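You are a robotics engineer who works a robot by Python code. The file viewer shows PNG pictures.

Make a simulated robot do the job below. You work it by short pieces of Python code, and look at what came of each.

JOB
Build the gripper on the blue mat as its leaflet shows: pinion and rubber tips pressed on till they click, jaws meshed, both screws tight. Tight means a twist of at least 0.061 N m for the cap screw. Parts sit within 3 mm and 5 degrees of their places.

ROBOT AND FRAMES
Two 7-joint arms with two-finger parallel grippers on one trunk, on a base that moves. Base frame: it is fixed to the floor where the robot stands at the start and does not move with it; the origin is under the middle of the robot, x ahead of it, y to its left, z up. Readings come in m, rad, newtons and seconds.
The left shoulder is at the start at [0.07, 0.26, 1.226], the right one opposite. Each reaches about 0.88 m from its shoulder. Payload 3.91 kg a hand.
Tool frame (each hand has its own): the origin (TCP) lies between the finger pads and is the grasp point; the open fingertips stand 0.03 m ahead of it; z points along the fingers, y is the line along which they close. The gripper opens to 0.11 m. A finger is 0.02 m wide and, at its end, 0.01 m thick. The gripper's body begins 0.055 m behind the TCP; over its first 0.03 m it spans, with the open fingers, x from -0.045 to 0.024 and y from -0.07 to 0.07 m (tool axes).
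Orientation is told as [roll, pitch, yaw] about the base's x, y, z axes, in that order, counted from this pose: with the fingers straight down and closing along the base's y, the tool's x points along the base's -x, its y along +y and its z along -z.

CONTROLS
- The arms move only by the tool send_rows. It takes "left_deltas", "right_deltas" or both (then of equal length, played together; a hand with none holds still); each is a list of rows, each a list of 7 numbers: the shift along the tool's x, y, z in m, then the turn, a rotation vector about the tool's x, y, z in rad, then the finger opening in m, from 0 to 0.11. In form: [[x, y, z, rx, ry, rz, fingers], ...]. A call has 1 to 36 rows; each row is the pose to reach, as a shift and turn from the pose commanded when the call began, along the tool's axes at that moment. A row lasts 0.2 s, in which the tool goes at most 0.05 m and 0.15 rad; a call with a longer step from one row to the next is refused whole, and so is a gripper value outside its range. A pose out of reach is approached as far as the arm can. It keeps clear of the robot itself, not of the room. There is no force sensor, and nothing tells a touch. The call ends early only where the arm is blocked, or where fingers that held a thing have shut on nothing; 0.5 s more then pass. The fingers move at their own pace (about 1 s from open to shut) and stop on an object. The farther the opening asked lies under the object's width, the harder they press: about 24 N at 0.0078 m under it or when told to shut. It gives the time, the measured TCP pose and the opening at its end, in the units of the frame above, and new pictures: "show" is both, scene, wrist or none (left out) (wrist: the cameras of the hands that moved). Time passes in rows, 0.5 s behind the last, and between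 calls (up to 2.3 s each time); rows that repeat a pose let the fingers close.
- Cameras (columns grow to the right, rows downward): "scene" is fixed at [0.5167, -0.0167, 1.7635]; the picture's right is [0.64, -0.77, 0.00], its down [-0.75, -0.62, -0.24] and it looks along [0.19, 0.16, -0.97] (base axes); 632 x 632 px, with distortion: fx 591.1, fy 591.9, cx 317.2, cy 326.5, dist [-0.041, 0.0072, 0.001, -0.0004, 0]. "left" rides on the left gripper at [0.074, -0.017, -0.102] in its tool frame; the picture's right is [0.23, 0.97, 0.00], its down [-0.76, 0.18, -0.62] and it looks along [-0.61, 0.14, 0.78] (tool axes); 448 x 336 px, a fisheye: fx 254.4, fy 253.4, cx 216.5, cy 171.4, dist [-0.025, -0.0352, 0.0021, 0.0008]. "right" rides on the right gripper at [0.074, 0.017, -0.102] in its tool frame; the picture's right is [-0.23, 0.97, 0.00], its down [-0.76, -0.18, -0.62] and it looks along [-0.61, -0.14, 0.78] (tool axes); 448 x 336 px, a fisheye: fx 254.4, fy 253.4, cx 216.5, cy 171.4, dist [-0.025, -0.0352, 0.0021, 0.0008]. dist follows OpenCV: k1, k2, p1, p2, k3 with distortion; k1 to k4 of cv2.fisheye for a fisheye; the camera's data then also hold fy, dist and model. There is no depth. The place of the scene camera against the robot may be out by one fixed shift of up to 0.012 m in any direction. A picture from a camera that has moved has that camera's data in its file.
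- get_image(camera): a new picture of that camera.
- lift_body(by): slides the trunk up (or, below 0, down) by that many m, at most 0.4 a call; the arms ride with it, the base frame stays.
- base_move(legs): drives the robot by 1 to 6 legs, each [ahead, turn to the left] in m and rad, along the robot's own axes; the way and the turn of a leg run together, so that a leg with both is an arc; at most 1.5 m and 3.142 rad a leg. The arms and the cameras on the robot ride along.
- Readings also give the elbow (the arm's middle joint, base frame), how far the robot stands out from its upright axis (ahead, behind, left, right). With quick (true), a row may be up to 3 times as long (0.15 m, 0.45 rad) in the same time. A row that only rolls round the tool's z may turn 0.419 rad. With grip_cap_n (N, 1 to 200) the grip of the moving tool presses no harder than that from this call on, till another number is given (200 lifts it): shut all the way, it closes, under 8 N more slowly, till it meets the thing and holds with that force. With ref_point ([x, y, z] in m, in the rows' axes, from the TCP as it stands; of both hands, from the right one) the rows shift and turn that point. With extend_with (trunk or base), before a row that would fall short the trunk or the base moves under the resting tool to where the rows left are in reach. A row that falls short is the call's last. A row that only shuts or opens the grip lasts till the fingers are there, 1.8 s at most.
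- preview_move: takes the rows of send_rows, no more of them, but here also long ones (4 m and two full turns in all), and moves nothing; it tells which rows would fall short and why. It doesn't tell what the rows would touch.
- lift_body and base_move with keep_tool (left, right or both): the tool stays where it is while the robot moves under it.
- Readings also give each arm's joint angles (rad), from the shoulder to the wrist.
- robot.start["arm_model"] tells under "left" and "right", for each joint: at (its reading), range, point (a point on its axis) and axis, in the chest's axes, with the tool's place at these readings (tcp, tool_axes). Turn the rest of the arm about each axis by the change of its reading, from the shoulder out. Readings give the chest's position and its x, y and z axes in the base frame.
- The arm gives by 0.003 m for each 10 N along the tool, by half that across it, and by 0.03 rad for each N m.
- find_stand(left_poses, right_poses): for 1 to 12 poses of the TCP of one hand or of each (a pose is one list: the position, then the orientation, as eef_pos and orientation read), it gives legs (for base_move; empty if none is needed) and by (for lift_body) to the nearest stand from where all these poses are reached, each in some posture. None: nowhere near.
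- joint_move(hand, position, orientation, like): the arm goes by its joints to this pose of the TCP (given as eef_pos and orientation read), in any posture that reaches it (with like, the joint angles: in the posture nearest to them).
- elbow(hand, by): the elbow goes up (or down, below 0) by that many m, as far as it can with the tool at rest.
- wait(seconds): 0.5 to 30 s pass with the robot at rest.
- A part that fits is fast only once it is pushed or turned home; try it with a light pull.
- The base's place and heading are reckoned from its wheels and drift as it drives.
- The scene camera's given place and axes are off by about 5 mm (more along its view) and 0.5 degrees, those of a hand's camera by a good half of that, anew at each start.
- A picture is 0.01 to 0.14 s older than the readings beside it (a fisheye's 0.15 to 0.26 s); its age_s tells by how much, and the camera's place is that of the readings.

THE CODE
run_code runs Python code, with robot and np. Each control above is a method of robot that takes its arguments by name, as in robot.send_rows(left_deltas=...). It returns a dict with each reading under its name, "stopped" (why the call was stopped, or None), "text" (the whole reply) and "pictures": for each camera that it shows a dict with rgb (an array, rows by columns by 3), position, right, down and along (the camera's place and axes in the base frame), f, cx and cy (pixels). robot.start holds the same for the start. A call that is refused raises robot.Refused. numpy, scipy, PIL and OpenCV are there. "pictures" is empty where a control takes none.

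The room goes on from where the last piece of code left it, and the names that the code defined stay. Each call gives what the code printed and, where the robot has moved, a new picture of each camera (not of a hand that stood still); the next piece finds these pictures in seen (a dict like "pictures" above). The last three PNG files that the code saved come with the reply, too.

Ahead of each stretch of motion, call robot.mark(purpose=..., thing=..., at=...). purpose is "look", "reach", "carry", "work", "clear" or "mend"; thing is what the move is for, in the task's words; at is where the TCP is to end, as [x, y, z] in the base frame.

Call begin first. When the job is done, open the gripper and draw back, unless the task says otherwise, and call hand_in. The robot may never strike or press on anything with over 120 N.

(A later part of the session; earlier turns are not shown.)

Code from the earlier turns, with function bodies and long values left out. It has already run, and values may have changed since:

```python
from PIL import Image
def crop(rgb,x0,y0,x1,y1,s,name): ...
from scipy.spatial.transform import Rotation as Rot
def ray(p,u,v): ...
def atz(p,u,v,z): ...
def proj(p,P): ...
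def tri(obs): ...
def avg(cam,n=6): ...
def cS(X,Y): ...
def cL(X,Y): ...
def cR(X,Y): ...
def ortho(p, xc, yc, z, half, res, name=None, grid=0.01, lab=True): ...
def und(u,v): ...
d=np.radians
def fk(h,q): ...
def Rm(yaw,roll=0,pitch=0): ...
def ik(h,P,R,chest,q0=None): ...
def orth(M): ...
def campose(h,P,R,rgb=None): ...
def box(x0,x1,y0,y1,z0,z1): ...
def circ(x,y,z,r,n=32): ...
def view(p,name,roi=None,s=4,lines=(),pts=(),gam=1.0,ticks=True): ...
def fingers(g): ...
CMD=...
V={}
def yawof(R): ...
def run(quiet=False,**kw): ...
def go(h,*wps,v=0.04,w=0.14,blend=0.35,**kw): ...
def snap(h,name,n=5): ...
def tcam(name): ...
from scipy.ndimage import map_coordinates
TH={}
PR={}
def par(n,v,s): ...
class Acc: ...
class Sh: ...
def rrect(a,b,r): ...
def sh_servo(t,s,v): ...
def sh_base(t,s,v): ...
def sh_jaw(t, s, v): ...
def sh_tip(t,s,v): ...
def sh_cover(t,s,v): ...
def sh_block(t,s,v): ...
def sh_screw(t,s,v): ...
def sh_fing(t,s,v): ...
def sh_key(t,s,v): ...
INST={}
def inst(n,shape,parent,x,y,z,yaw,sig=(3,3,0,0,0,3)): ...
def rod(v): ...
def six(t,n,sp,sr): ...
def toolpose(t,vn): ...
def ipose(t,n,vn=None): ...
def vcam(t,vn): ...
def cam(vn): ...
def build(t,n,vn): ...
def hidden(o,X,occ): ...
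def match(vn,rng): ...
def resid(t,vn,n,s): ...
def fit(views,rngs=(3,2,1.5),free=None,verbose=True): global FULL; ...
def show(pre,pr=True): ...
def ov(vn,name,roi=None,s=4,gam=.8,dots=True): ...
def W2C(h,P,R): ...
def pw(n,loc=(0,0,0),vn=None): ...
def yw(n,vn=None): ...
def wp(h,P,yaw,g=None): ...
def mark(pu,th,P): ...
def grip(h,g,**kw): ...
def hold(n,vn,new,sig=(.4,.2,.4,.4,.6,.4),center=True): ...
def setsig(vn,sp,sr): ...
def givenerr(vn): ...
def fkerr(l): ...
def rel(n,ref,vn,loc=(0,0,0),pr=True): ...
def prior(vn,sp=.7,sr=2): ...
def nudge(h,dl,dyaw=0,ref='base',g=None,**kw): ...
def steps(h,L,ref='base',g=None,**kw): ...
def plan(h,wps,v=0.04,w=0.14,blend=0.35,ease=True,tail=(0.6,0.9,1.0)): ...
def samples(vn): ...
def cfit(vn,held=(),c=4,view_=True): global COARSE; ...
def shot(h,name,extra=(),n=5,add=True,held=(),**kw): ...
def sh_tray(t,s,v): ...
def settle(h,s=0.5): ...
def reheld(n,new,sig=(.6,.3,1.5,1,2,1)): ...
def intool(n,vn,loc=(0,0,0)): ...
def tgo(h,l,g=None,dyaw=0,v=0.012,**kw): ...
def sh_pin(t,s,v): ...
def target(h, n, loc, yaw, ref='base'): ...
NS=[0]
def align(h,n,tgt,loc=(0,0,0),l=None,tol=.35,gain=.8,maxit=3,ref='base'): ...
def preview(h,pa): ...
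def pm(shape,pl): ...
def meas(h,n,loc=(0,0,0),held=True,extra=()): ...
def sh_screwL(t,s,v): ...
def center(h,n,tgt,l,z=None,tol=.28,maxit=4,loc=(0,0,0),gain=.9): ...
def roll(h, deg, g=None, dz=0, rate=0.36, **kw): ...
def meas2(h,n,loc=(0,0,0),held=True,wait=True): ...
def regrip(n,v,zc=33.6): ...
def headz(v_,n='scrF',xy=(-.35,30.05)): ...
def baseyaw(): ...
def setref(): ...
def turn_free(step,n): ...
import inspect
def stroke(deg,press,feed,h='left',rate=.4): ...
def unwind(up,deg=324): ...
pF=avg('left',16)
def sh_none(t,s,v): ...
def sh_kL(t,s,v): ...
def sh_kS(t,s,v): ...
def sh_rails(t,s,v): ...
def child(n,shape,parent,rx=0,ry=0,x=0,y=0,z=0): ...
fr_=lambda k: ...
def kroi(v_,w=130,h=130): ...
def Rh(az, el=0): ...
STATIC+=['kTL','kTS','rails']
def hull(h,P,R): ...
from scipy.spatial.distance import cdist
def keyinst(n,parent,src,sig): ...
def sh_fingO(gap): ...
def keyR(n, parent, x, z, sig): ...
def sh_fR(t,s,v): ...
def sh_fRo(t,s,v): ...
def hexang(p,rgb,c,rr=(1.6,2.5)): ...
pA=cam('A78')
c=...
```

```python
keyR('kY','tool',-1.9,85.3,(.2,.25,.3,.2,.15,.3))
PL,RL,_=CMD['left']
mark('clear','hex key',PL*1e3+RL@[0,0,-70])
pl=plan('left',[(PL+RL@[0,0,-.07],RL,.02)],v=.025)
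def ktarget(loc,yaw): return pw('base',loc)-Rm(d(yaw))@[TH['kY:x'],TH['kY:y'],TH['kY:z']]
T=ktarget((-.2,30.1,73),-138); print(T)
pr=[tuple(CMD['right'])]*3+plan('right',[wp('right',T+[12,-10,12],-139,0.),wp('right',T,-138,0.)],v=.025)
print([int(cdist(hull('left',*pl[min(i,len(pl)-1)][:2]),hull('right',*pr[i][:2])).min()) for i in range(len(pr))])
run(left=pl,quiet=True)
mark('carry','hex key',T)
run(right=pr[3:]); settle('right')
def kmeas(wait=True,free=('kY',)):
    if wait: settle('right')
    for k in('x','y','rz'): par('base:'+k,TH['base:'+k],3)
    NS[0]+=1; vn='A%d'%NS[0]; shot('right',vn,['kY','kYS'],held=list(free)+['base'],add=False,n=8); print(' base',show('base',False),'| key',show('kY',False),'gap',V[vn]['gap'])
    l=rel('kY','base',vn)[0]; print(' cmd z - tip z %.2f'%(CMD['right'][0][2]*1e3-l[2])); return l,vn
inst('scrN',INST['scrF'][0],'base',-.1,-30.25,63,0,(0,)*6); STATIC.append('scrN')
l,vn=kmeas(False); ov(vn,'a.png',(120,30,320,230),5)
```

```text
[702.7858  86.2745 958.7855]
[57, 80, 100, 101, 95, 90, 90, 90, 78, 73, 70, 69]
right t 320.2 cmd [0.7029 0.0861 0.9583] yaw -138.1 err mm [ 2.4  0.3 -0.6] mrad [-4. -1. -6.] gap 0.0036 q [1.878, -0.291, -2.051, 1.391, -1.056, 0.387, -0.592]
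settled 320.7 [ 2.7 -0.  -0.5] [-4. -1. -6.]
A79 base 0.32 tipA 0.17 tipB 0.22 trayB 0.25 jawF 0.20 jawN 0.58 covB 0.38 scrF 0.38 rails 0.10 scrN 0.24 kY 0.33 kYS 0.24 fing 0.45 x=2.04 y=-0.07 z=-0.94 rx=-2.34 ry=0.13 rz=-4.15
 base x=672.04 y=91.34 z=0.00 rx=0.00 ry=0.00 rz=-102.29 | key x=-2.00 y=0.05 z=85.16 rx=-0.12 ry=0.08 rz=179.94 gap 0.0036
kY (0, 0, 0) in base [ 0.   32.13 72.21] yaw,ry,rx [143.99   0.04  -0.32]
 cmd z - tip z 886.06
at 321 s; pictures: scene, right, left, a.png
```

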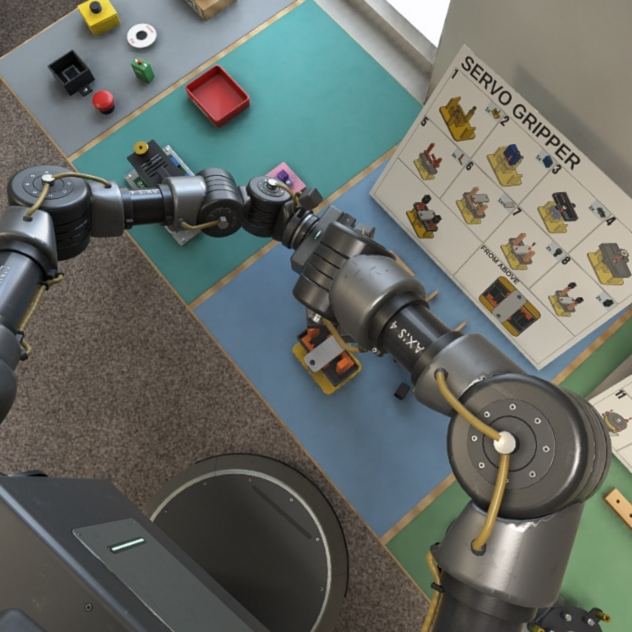

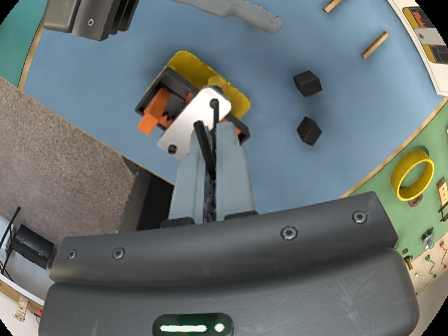

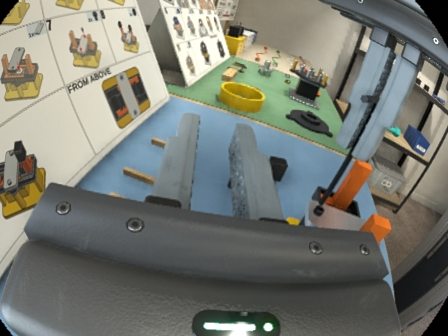

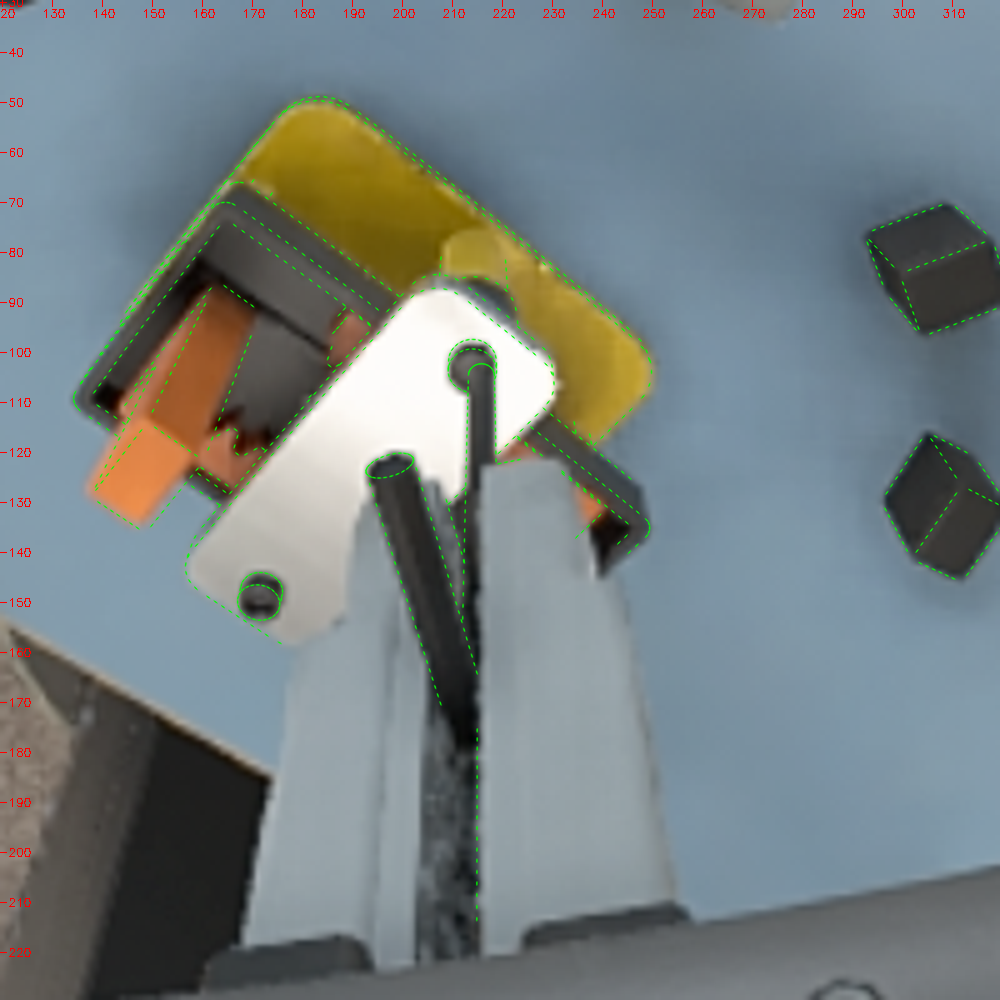

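```python
def kmeas2(scr,wait=True,pic=True):
    l,vn=kmeas(wait); vb='B'+vn[1:]
    keyR('kZ','tool@'+vn,TH['kY:x'],TH['kY:z'],(.3,.3,.4,0,0,0)); par('kZ:y',TH['kY:y'],.3)
    shot('left',vb,['kZ'],add=False,n=8)
    sv={k:(TH[k],list(PR[k])) for k in TH if k.split(':')[0] in(scr,)}
    for k in 'xy': par(scr+':'+k,TH[scr+':'+k],.4)
    V[vn]['objs']=[o for o in V[vn]['objs'] if o not in('kY','kYS')]+['kZ','kZS']
    fit([vn,vb],(1.5,1.2,1.2),free=lambda k:k.split(':')[0] in('kZ','v'+vb,scr),verbose=False)
    e=rel('kZ','base',vn,pr=False)[0]-[TH[scr+':x'],TH[scr+':y'],67.2]; print(' >>> tip - head top',e.round(2),'| screw',show(scr,False),'| kZ',show('kZ',False))
    if pic:
        ims=[]
        for v_ in(vn,vb):
            u=proj(cam(v_),pw(scr,(0,0,4))*1e-3)[0].round().astype(int); roi=(u[0]-16,u[1]-16,u[0]+16,u[1]+16); ims+=[np.vstack([ov(v_,None,roi,16,gam=.6),ov(v_,None,roi,16,gam=.6,dots=False)])]
        Image.fromarray(np.hstack(ims)).save('a.png')
    for k,(a,b) in sv.items(): TH[k]=a; PR[k]=b
    return e,vn
for n_ in('jawF','jawN'): print(show(n_,False)); par(n_+':x',TH[n_+':x'],1.5); par(n_+':y',TH[n_+':y'],.4)
cfit(vn,['jawF','jawN'],c=2); print(show('jawF',False),show('jawN',False))
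steps('right',[(-.1,-1.2,-1.5),(-.15,-1.8,-3.2)],quiet=True)
e,vn=kmeas2('scrF')
```

```text
x=35.56 y=0.19 z=46.26 rx=-0.21 ry=-0.43 rz=-180.04
x=-36.02 y=0.43 z=46.48 rx=0.10 ry=0.69 rz=-0.37
A79 base 0.31 tipA 0.16 tipB 0.22 trayB 0.23 jawF 0.15 jawN 0.13 covB 0.36 scrF 0.41 rails 0.11 scrN 0.19 kY 0.33 kYS 0.25 fing 0.45 x=2.14 y=0.17 z=-1.01 rx=-3.68 ry=0.74 rz=-4.31
x=35.30 y=0.36 z=46.24 rx=-0.11 ry=-0.09 rz=-180.08 x=-36.68 y=0.33 z=46.43 rx=-0.32 ry=0.03 rz=-0.19
settled 322.1 [ 1.6 -0.7 -0.6] [-4. -1. -6.]
A80 base 0.28 tipA 0.19 tipB 0.28 trayB 0.19 pinB 0.75 jawF 0.21 jawN 0.21 covB 0.32 scrF 0.36 rails 0.10 scrN 0.22 kY 0.33 kYS 0.25 fing 0.46 x=0.99 y=0.15 z=-1.57 rx=-2.55 ry=0.84 rz=-4.58
 base x=672.16 y=91.11 z=0.00 rx=0.00 ry=0.00 rz=-102.33 | key x=-2.01 y=0.07 z=85.15 rx=-0.12 ry=0.07 rz=179.97 gap 0.0036
kY (0, 0, 0) in base [-0.29 29.05 68.38] yaw,ry,rx [144.03   0.09  -0.3 ]
 cmd z - tip z 886.68
B80 base 0.20 tipA 0.37 tipB 0.17 trayB 0.24 jawF 0.25 jawN 0.22 covB 0.23 scrF 0.24 rails 0.18 kZ 0.17 fing 0.21 x=0.88 y=0.37 z=-2.10 rx=-2.65 ry=-0.39 rz=-4.30
 >>> tip - head top [-0.18 -0.82  1.77] | screw x=-0.21 y=29.95 z=63.03 rx=0.00 ry=0.00 rz=0.00 | kZ x=-1.89 y=0.08 z=84.56 rx=0.00 ry=0.00 rz=180.00
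at 322 s; pictures: scene, right, a.png
```

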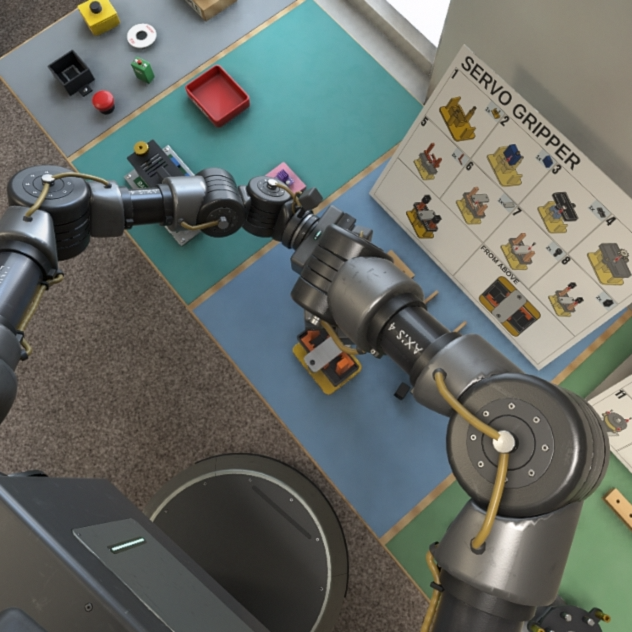

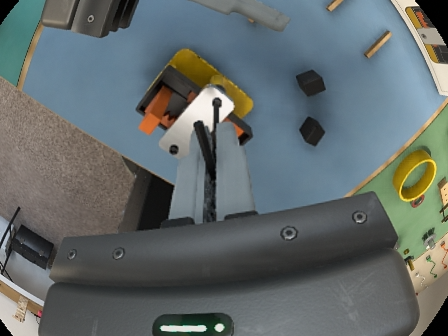

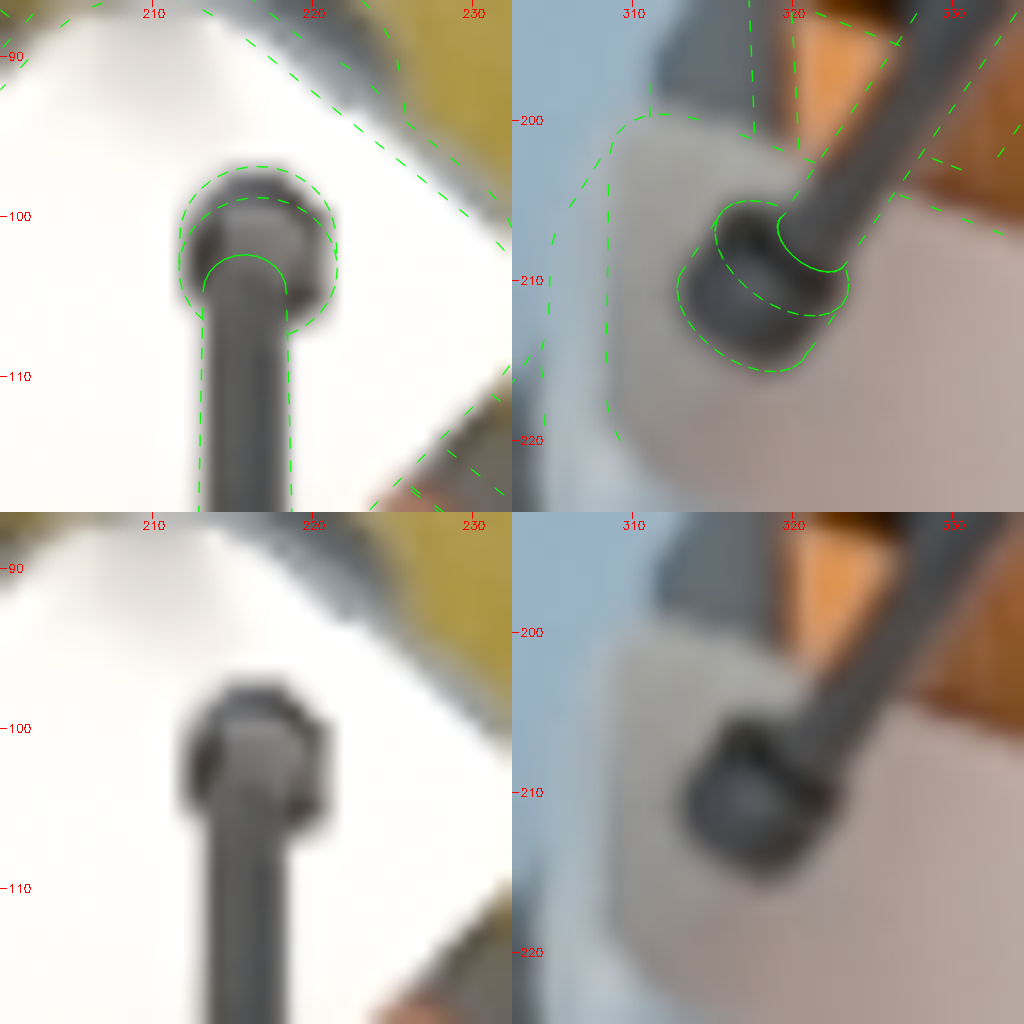

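```python
steps('right',[(.05,.2,-1.4)],quiet=True)
e,vn=kmeas2('scrF')
```

```text
settled 323.2 [ 1.4 -0.8 -0.8] [-4. -1. -6.]
A81 base 0.31 tipA 0.20 tipB 0.27 trayB 0.20 pinB 0.75 jawF 0.15 jawN 0.18 covB 0.33 scrF 0.47 rails 0.13 scrN 0.15 kY 0.32 kYS 0.23 fing 0.48 x=1.43 y=-0.30 z=-1.40 rx=-2.78 ry=-0.23 rz=-4.38
 base x=672.01 y=91.16 z=0.00 rx=0.00 ry=0.00 rz=-102.26 | key x=-2.02 y=0.07 z=85.14 rx=-0.12 ry=0.08 rz=179.97 gap 0.0036
kY (0, 0, 0) in base [ 0.15 30.02 67.17] yaw,ry,rx [143.99   0.05  -0.35]
 cmd z - tip z 886.50
B81 base 0.20 tipA 0.33 tipB 0.15 trayB 0.23 jawF 0.42 jawN 0.20 covB 0.27 scrF 0.24 rails 0.17 kZ 0.16 fing 0.23 x=0.67 y=0.41 z=-2.08 rx=-2.96 ry=-0.79 rz=-3.51
 >>> tip - head top [0.21 0.16 0.52] | screw x=-0.16 y=29.94 z=63.13 rx=0.00 ry=0.00 rz=0.00 | kZ x=-1.89 y=0.07 z=84.58 rx=0.00 ry=0.00 rz=180.00
at 323 s; pictures: scene, a.png
```

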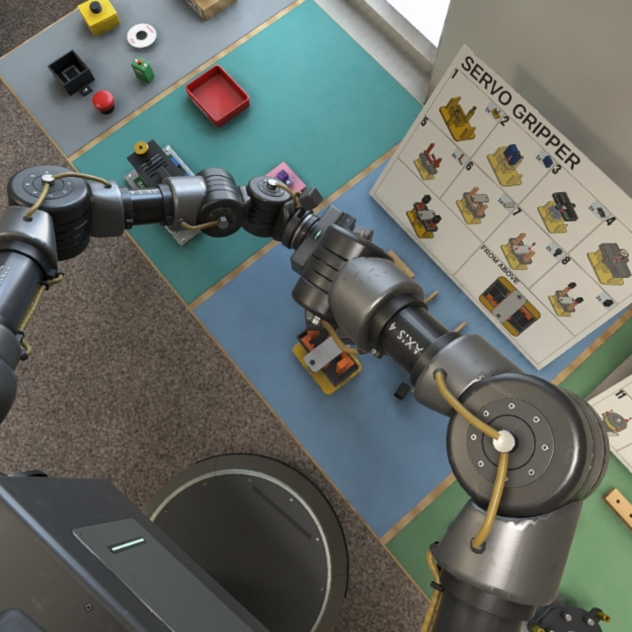

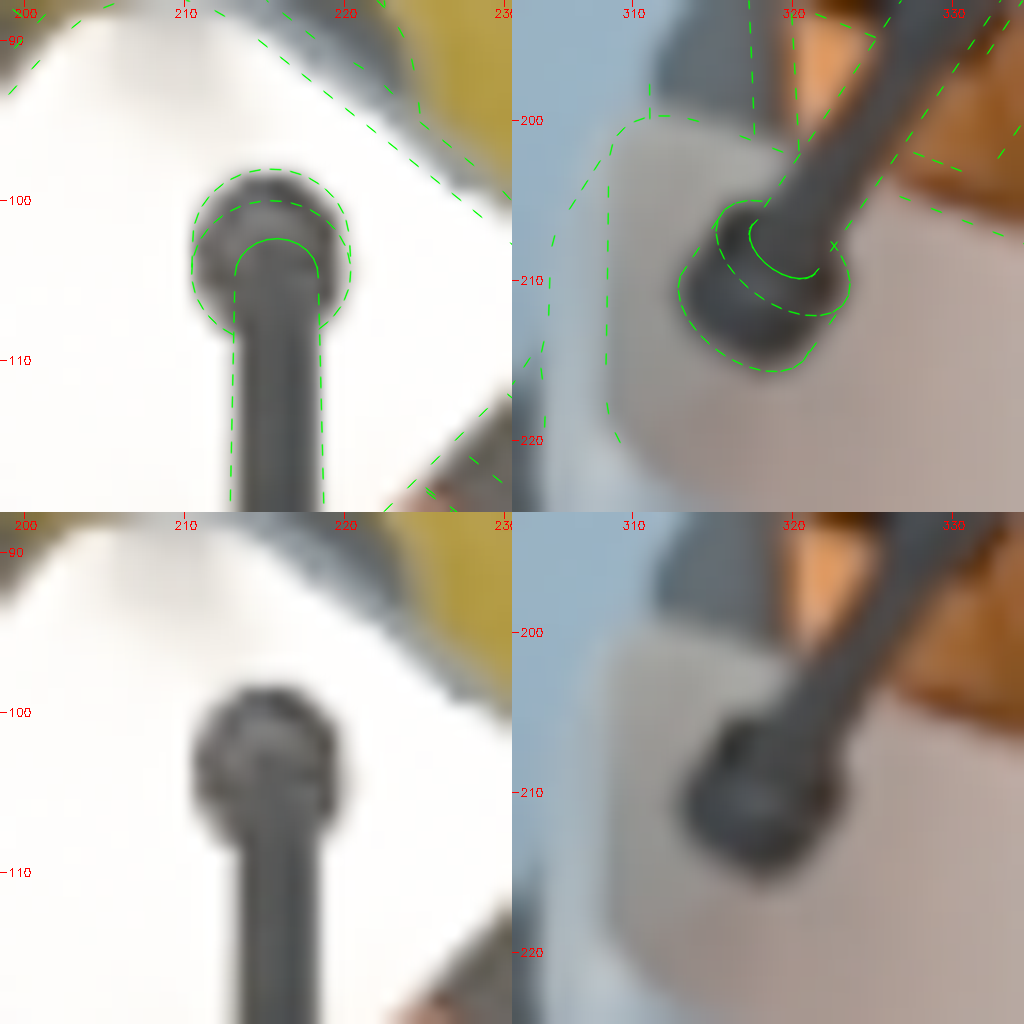

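```python
steps('right',[(-.03,0,-1.2),(-.03,0,-2.4)],quiet=True)
e,vn=kmeas2('scrF')
```

```text
settled 324.2 [ 1.4  0.1 -0.8] [-4.  0. -6.]
A82 base 0.30 tipA 0.17 tipB 0.25 trayB 0.25 pinB 0.52 jawF 0.16 jawN 0.17 covB 0.33 scrF 0.39 rails 0.11 scrN 0.18 kY 0.34 kYS 0.27 fing 0.40 x=1.34 y=0.14 z=-1.40 rx=-4.34 ry=1.42 rz=-4.04
 base x=671.98 y=91.26 z=0.00 rx=0.00 ry=0.00 rz=-102.27 | key x=-2.01 y=0.07 z=85.16 rx=-0.13 ry=0.08 rz=179.98 gap 0.0036
kY (0, 0, 0) in base [-0.04 29.79 64.75] yaw,ry,rx [144.02   0.18  -0.37]
 cmd z - tip z 886.51
B82 base 0.23 tipA 0.30 tipB 0.18 trayB 0.23 jawF 0.40 jawN 0.28 covB 0.27 scrF 0.20 rails 0.18 kZ 0.21 fing 0.23 x=0.65 y=0.42 z=-2.14 rx=-2.69 ry=-1.16 rz=-3.70
 >>> tip - head top [ 0.   -0.04 -1.87] | screw x=-0.15 y=29.89 z=63.06 rx=0.00 ry=0.00 rz=0.00 | kZ x=-1.88 y=0.07 z=84.58 rx=0.00 ry=0.00 rz=180.00
at 324 s; pictures: scene, a.png
```

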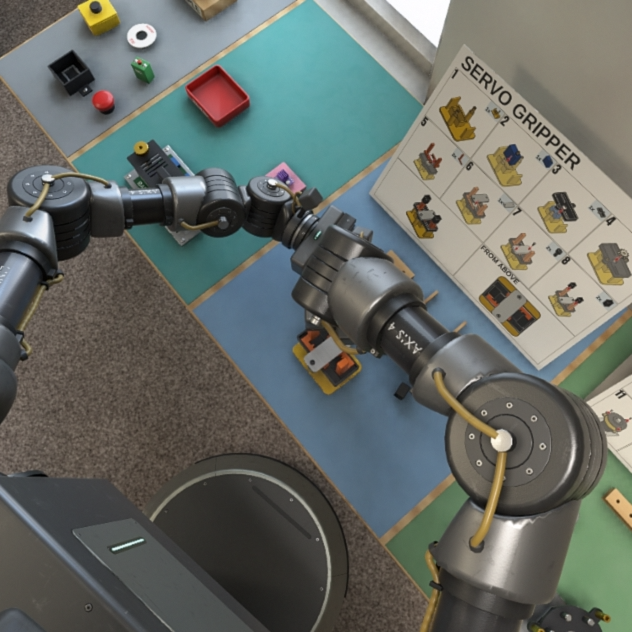

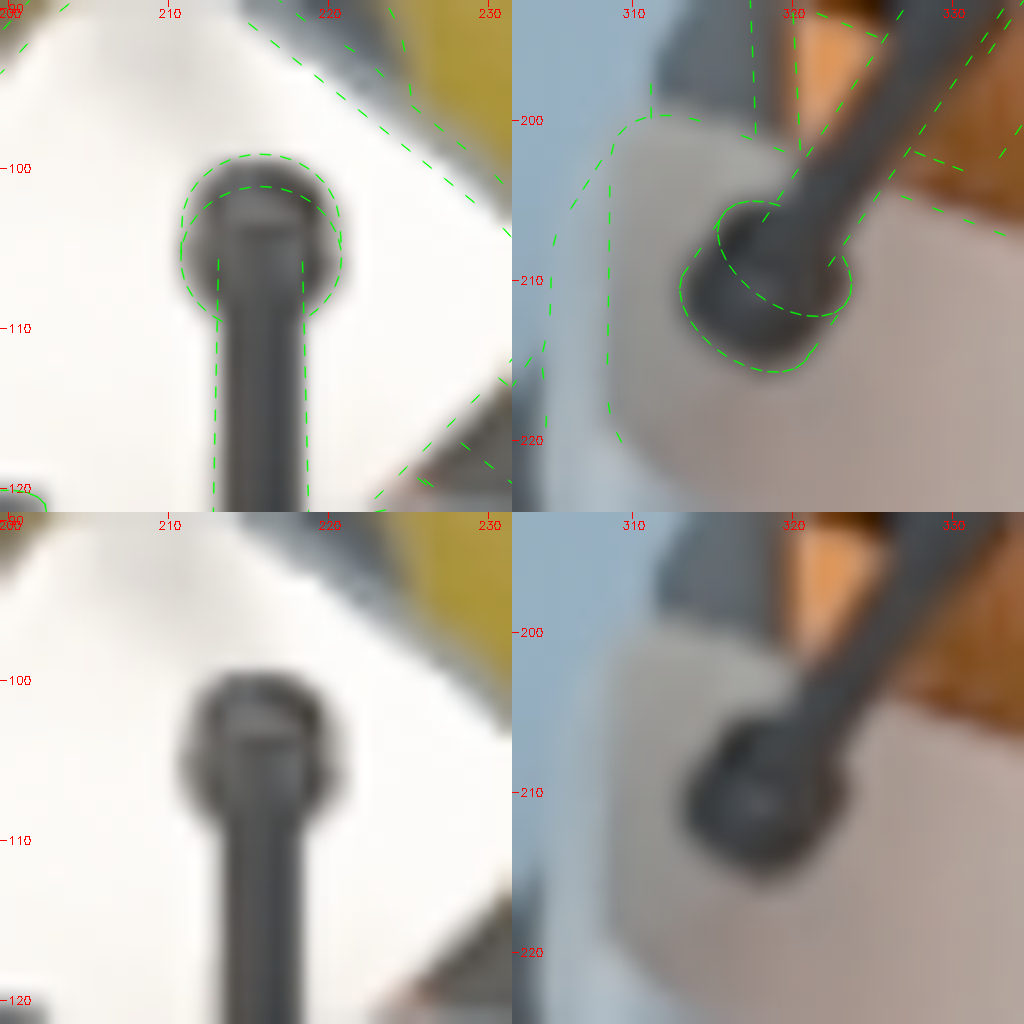

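```python
mark('work','first screw',CMD['right'][0]*1e3)
steps('right',[(0,0,-1.5),(0,0,-3.0)],quiet=True)
e,vn=kmeas2('scrF')
```

```text
settled 325.4 [ 0.7 -0.8  1.6] [-2. -2. -6.]
A83 base 0.34 tipA 0.18 tipB 0.25 trayB 0.20 jawF 0.14 jawN 0.15 covB 0.27 scrF 0.44 rails 0.10 scrN 0.23 kY 0.34 kYS 0.26 fing 0.46 x=0.99 y=-0.34 z=0.94 rx=-1.10 ry=-2.43 rz=-4.21
 base x=672.00 y=91.16 z=0.00 rx=0.00 ry=0.00 rz=-102.24 | key x=-2.01 y=0.07 z=85.15 rx=-0.13 ry=0.08 rz=179.99 gap 0.0036
kY (0, 0, 0) in base [ 0.08 29.77 64.09] yaw,ry,rx [143.98  -0.12  -0.37]
 cmd z - tip z 884.18
B83 base 0.14 tipA 0.35 tipB 0.19 trayB 0.25 jawF 0.37 jawN 0.20 covB 0.28 scrF 0.22 rails 0.19 kZ 0.21 fing 0.23 x=0.59 y=0.49 z=-1.98 rx=-3.25 ry=-0.84 rz=-3.62
 >>> tip - head top [ 0.07 -0.04 -2.49] | screw x=-0.10 y=29.90 z=62.98 rx=0.00 ry=0.00 rz=0.00 | kZ x=-1.87 y=0.08 z=84.53 rx=0.00 ry=0.00 rz=180.00
at 325 s; pictures: scene, a.png
```

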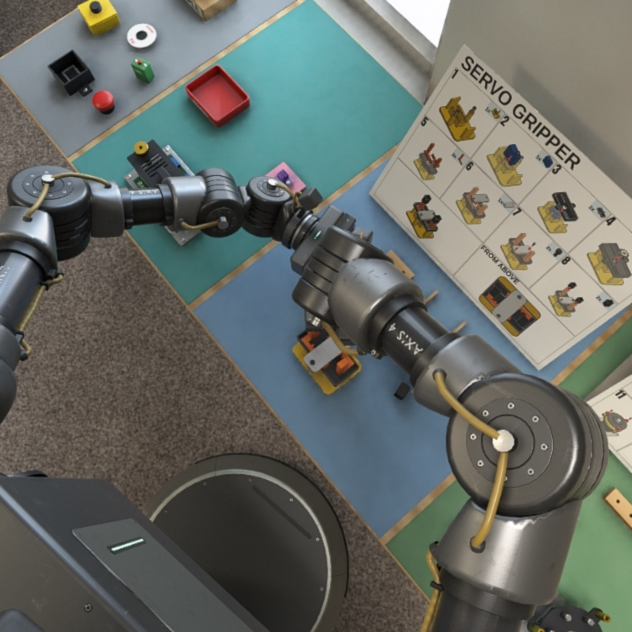

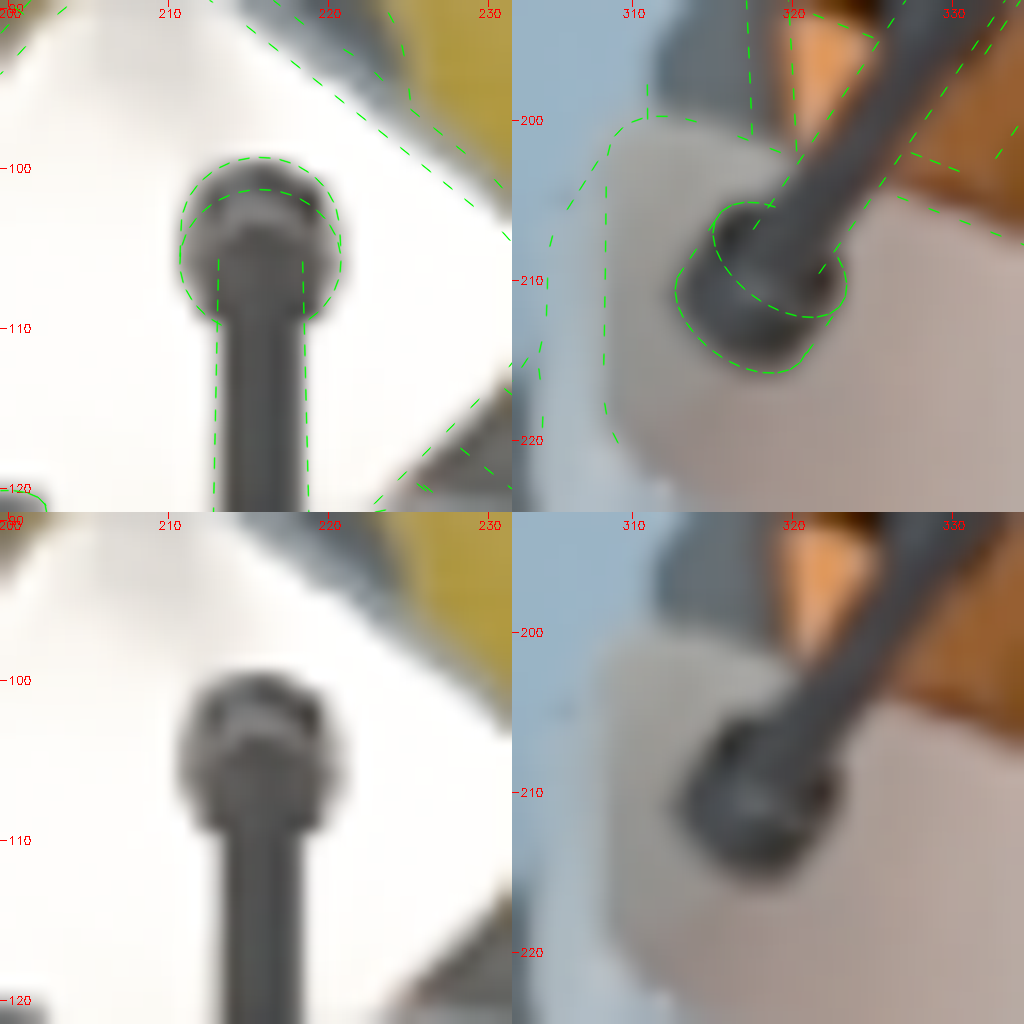

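```python
par('kY:rz',TH['kY:rz'],5); par('kY:z',TH['kY:z'],.6); par('kY:x',TH['kY:x'],.4); par('kY:y',TH['kY:y'],.5)
def kturn(deg,rate=8.):
    P0,R0_,g=CMD['right']; a=np.array([-1.95,.07,0])*1e-3; n=max(2,int(np.ceil(abs(deg)/rate)))
    r=run(right=[(P0+R0_@a-R0_@rod([0,0,d(deg*f)])@a,R0_@rod([0,0,d(deg*f)]),g) for f in np.arange(1,n+1)/n],quiet=True)
def kstep(deg,scr):
    y0=TH['base:rz']; c=pw(scr)[:2]; kturn(deg); settle('right')
    NS[0]+=1; vn='A%d'%NS[0]; shot('right',vn,['kY','kYS'],add=False,n=8)
    best=None; sv=dict(TH)
    for a in np.arange(1,-deg-2,-1.):
        TH.update(sv)
        for k_ in('x','y','z','rx','ry','rz'): TH['v'+vn+':'+k_]=PR['v'+vn+':'+k_][0]
        q=c+rod([0,0,d(a)])[:2,:2]@(np.array([sv['base:x'],sv['base:y']])-c); TH['base:x'],TH['base:y']=q; TH['base:rz']=sv['base:rz']+a
        S=match(vn,2); sc=sum((s['w']*np.exp(-s['off']**2/4)).sum() for n_,s in S.items() if n_ in('base','trayB','covB','jawF','jawN'))
        if best is None or sc>best[0]: best=(sc,dict(TH))
    TH.update(best[1])
    for k_ in('x','y','rz'): par('base:'+k_,TH['base:'+k_],3)
    cfit(vn,['base','kY']); l=rel('kY','base',vn)[0]
    print('>>> base turned %.2f'%(TH['base:rz']-y0),'now %.1f'%TH['base:rz'],'| key',show('kY',False),'gap',V[vn]['gap'],'preload %.2f'%(886.5-(CMD['right'][0][2]*1e3-l[2])))
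    return TH['base:rz']-y0,vn
for i in range(3):
    db,vn=kstep(10,'scrF')
    if db<-1.0 or abs(TH['kY:rz']-180)>2.5: break
ov(vn,'a.png',(120,30,320,230),5)
```

```text
settled 326.7 [ 0.8 -0.8  1.4] [ 0.  0. -1.]
A84 base 0.37 tipA 0.16 tipB 0.25 trayB 0.20 jawF 0.15 jawN 0.18 covB 0.37 scrF 0.38 rails 0.11 scrN 0.09 kY 0.37 kYS 0.78 fing 0.35 x=1.33 y=-0.54 z=0.97 rx=-1.31 ry=-0.58 rz=1.39
A84 base 0.37 tipA 0.16 tipB 0.25 trayB 0.20 jawF 0.18 jawN 0.18 covB 0.40 scrF 0.32 rails 0.12 scrN 0.09 kY 0.34 kYS 0.23 fing 0.35 x=1.25 y=-0.67 z=0.91 rx=-1.19 ry=-0.29 rz=1.67
kY (0, 0, 0) in base [ 0.25 29.84 64.34] yaw,ry,rx [135.17   0.01  -0.29]
>>> base turned -0.09 now -102.3 | key x=-2.16 y=-0.01 z=84.87 rx=-0.12 ry=0.02 rz=180.74 gap 0.0036 preload 2.58
settled 328.1 [ 0.5 -0.1  1.3] [-4.  3.  7.]
A85 base 0.36 tipA 0.23 tipB 0.33 trayB 0.30 jawF 0.52 jawN 0.25 covB 0.33 scrF 0.44 rails 0.15 kY 0.40 kYS 0.44 fing 0.32 x=1.37 y=-0.97 z=0.83 rx=-2.39 ry=1.97 rz=10.07
A85 base 0.28 tipA 0.23 tipB 0.26 trayB 0.17 jawF 0.26 jawN 0.18 covB 0.40 scrF 0.29 rails 0.21 kY 0.39 kYS 0.23 fing 0.32 x=1.24 y=-0.30 z=0.99 rx=-4.42 ry=1.62 rz=7.78
kY (0, 0, 0) in base [ 0.23 29.98 64.38] yaw,ry,rx [126.5    0.15  -0.46]
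>>> base turned -0.93 now -103.3 | key x=-2.16 y=-0.13 z=84.92 rx=-0.15 ry=0.03 rz=180.79 gap 0.0036 preload 2.62
settled 329.4 [-0.2  0.5  2.1] [-4. -2.  9.]
A86 base 0.49 tipA 0.34 tipB 0.21 trayB 0.42 jawF 0.48 jawN 0.42 covB 0.50 scrF 0.69 kY 0.39 kYS 0.44 fing 0.37 x=-0.17 y=-1.29 z=0.39 rx=0.78 ry=-1.17 rz=14.14
A86 base 0.26 tipA 0.23 tipB 0.32 trayB 0.24 jawF 0.25 jawN 0.24 covB 0.33 scrF 0.33 kY 0.43 kYS 0.21 fing 0.37 x=0.24 y=0.17 z=1.00 rx=-2.98 ry=-1.75 rz=9.39
kY (0, 0, 0) in base [ 0.26 30.08 64.3 ] yaw,ry,rx [119.61  -0.12  -0.36]
>>> base turned -2.37 now -105.6 | key x=-2.10 y=-0.19 z=85.00 rx=-0.07 ry=0.04 rz=181.44 gap 0.0036 preload 2.53
at 329 s; pictures: scene, right, left, a.png
```

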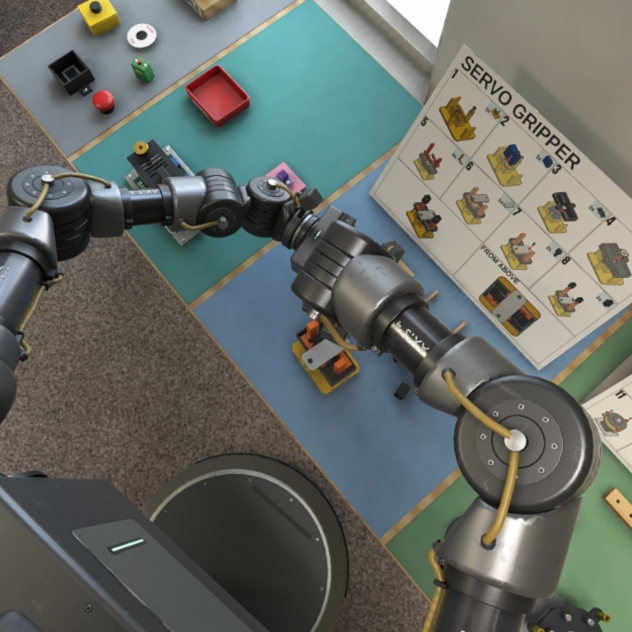

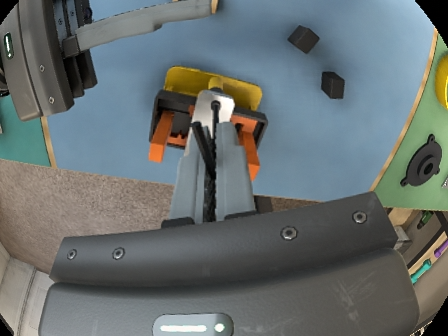

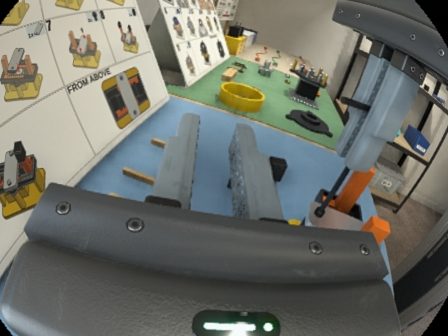

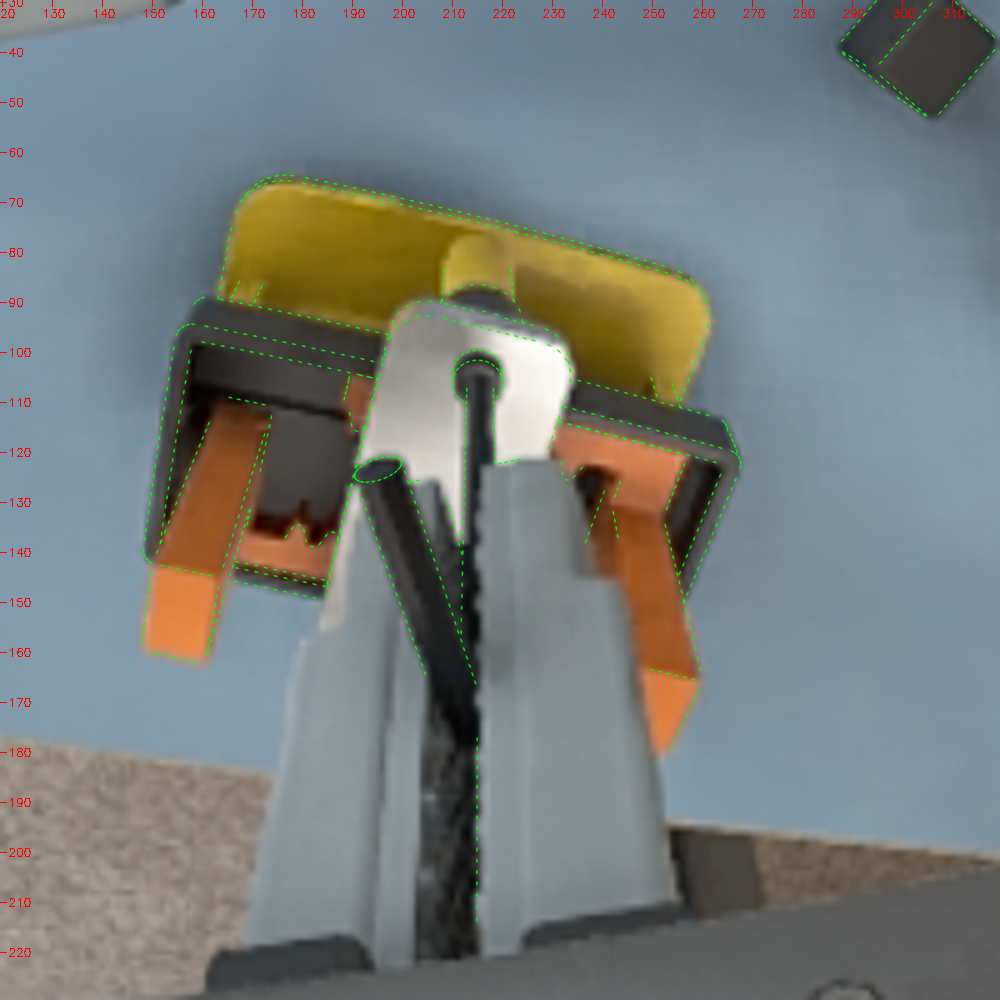

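```python
P0,R0_,_=CMD['right']; R1_=R0_@rod([0,0,d(-2.2)])
T=ktarget((-.1,-30.25,71.5),-130)-[1.3,0,0]
mark('carry','hex key',T)
run(right=[(P0,R1_,0.),(P0+[0,0,.003],R1_,0.),(P0+[0,0,.007],R1_,0.),(P0+[0,0,.013],R1_,0.)],quiet=True)
TH['kY:rz']=180; l,vn=kmeas(); ov(vn,'b.png',(120,30,320,230),4)
assert l[2]>72 and abs(TH['kY:z']-85)<1
go('right',wp('right',T+[4,0,3],-132,0.),wp('right',T,-130,0.),v=.02)
l,vn=kmeas(); ov(vn,'a.png',(120,0,320,200),5)
```

```text
settled 331.2 [ 2.2 -0.6 -1.5] [-5. -1. -2.]
A87 base 0.49 tipA 0.18 tipB 0.22 trayB 0.56 jawF 0.56 jawN 0.60 covB 0.43 scrF 0.69 kY 0.44 kYS 0.19 fing 0.34 x=2.05 y=-0.77 z=-1.99 rx=-6.33 ry=-0.55 rz=-2.45
 base x=669.46 y=94.03 z=0.00 rx=0.00 ry=0.00 rz=-108.17 | key x=-2.11 y=0.02 z=84.95 rx=-0.15 ry=0.01 rz=180.24 gap 0.0036
kY (0, 0, 0) in base [-0.46 33.96 74.37] yaw,ry,rx [122.47   0.03  -0.61]
 cmd z - tip z 886.89
right t 333.2 cmd [0.6425 0.1033 0.9565] yaw -130.1 err mm [1.2 0.4 0.6] mrad [-2. -6. -2.] gap 0.0036 q [1.894, -0.321, -1.981, 1.573, -1.058, 0.3, -0.538]
settled 333.7 [1.3 0.3 0.5] [-1. -4. -2.]
A88 base 0.55 tipA 0.19 tipB 0.23 trayB 0.45 pinB 0.23 jawF 0.47 jawN 0.39 covB 0.62 rails 0.09 scrN 0.44 kY 0.29 kYS 0.19 fing 0.66 x=1.16 y=0.20 z=0.28 rx=-0.71 ry=-3.23 rz=-1.01
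 base x=668.91 y=92.58 z=0.00 rx=0.00 ry=0.00 rz=-109.29 | key x=-2.26 y=0.11 z=84.77 rx=-0.11 ry=0.01 rz=179.76 gap 0.0036
kY (0, 0, 0) in base [  0.17 -27.98  72.01] yaw,ry,rx [158.99  -0.06  -0.38]
 cmd z - tip z 884.54
at 334 s; pictures: scene, right, left, b.png, a.png
```

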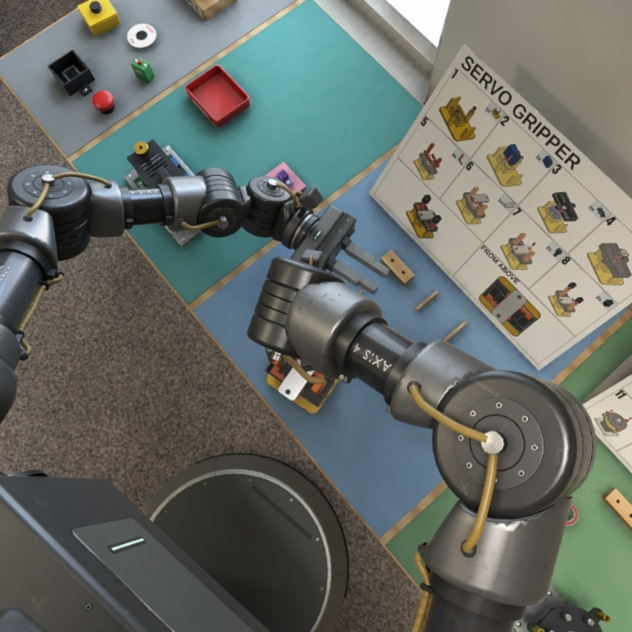

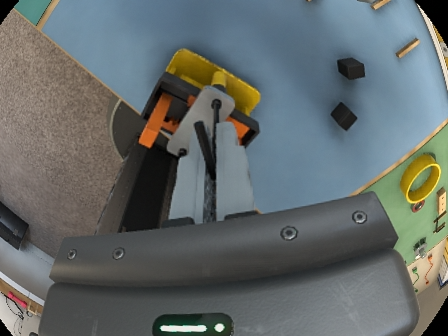

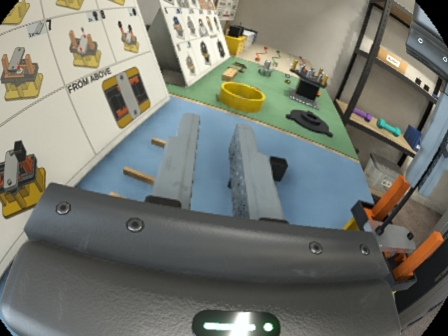

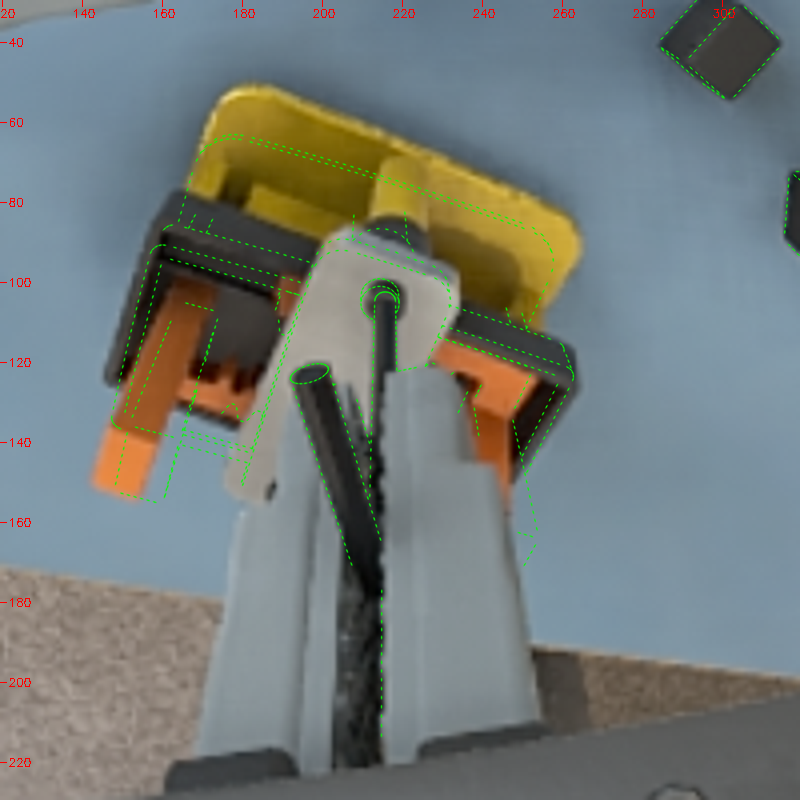

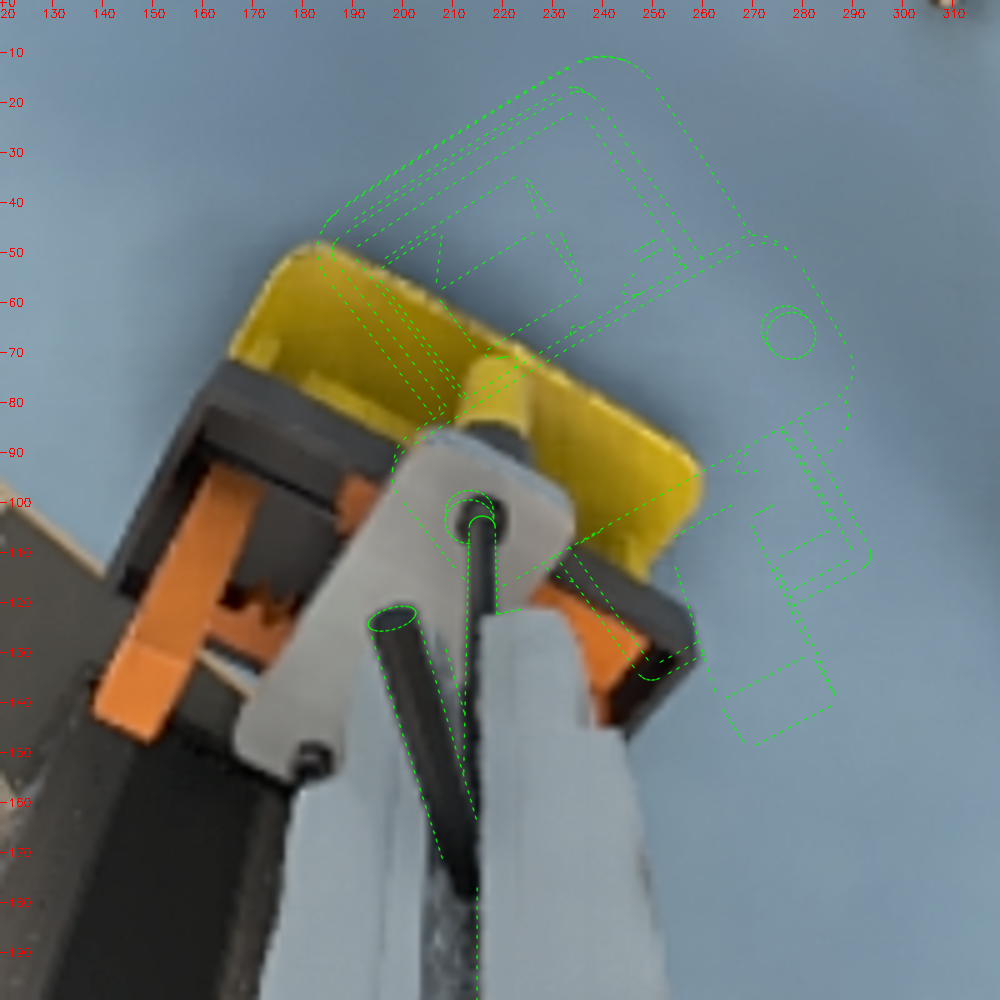

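```python
def fit6(vn,yaws,tilts,tip=(0,30,64.3)):
    sv=dict(TH); T=pw('kY',(0,0,0),vn); best=None
    for y in yaws:
      for rx in tilts:
        TH.update(sv); Rb=rod([0,0,d(y)])@rod([d(rx),0,0]); rv=Rot.from_matrix(Rb@rod([0,0,-d(y)])).as_rotvec(); P=T-Rb@tip-[0,0,TH['tz']]
        for k,val in zip(('x','y','z','rx','ry','rz'),(*P,*np.degrees(rv[:2]),y)): TH['base:'+k]=val
        S=match(vn,2); sc=sum((s['w']*np.exp(-s['off']**2/4)).sum() for n_,s in S.items() if n_ in('base','trayB','covB','jawF','jawN'))
        if best is None or sc>best[0]: best=(sc,dict(TH))
    TH.update(best[1])
    for k in('x','y','z','rx','ry','rz'): par('base:'+k,TH['base:'+k],3)
    cfit(vn,['base']); cfit(vn,['base'],c=2); print(show('base',False)); rel('kY','base',vn)
fit6('A87',np.arange(-108,-96,2),np.arange(4,14,2)); ov('A87','b.png',(120,30,320,230),4)
fit6('A88',np.arange(-80,-56,2),np.arange(2,12,2)); ov('A88','a.png',(100,20,300,220),5)
print({k:round(v,1) for k,v in TH.items() if k.startswith('b.')})
for u in(-45,45):
    for v_ in(-38,38): print(pw('base',(u,v_,0)).round(1))
p=cam('A88'); print('table edge',[(atz(p,*uv,.8005)*1e3).round() for uv in[(120,95),(140,111),(60,55)]])
view(avg('scene',6),'c.png',(230,320,390,460),6)
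```

```text
A87 base 0.31 tipA 0.15 tipB 0.23 trayB 0.18 jawF 0.49 jawN 0.18 covB 0.32 scrF 0.30 kY 0.32 kYS 0.66 fing 0.34 x=2.08 y=-0.70 z=-1.42 rx=-5.49 ry=-0.95 rz=-2.39
A87 base 0.31 tipA 0.15 tipB 0.23 trayB 0.19 jawF 0.52 jawN 0.19 covB 0.32 scrF 0.28 kY 0.32 kYS 0.66 fing 0.34 x=2.08 y=-0.70 z=-1.42 rx=-5.49 ry=-0.95 rz=-2.39
x=684.16 y=90.21 z=6.29 rx=-4.64 ry=-8.31 rz=-112.89
kY (0, 0, 0) in base [ 0.17 29.77 64.82] yaw,ry,rx [127.12   6.93   5.99]
A88 base 0.33 tipA 0.19 tipB 0.22 trayB 0.26 jawF 0.26 jawN 0.26 covB 0.53 scrF 0.28 rails 0.09 scrN 0.43 kY 0.31 kYS 0.20 fing 0.66 x=1.16 y=0.15 z=0.19 rx=-0.75 ry=-3.31 rz=-0.95
A88 base 0.37 tipA 0.19 tipB 0.22 trayB 0.21 jawF 0.22 jawN 0.26 covB 0.54 scrF 0.21 rails 0.09 scrN 0.36 kY 0.31 kYS 0.20 fing 0.66 x=1.16 y=0.15 z=0.19 rx=-0.75 ry=-3.30 rz=-0.95
x=620.42 y=100.25 z=4.46 rx=0.58 ry=-6.10 rz=-85.01
kY (0, 0, 0) in base [ 0.52 29.14 64.72] yaw,ry,rx [134.88   4.32   3.9 ]
{'b.t': np.float64(4.5), 'b.a': np.float64(50.0), 'b.b': np.float64(38.1), 'b.r': np.float64(10.2), 'b.pc': np.float64(-9.9), 'b.pa': np.float64(20.3), 'b.pb': np.float64(10.3), 'b.pw': np.float64(3.4), 'b.ph': np.float64(25.9), 'b.H': np.float64(42.4), 'b.w0': np.float64(41.1), 'b.w1': np.float64(45.8), 'b.wb': np.float64(16.0), 'b.r1': np.float64(6.6), 'b.r2': np.float64(4.4), 'b.top': np.float64(57.6), 'b.r3': np.float64(2.2)}
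[578.9 141.8 800.9]
[654.1 148.4 809. ]
[586.7  52.1 800.9]
[662.   58.7 809. ]
table edge [array([567., 179., 800.]), array([562., 149., 800.]), array([573., 273., 800.])]
at 334 s; pictures: b.png, a.png, c.png
```

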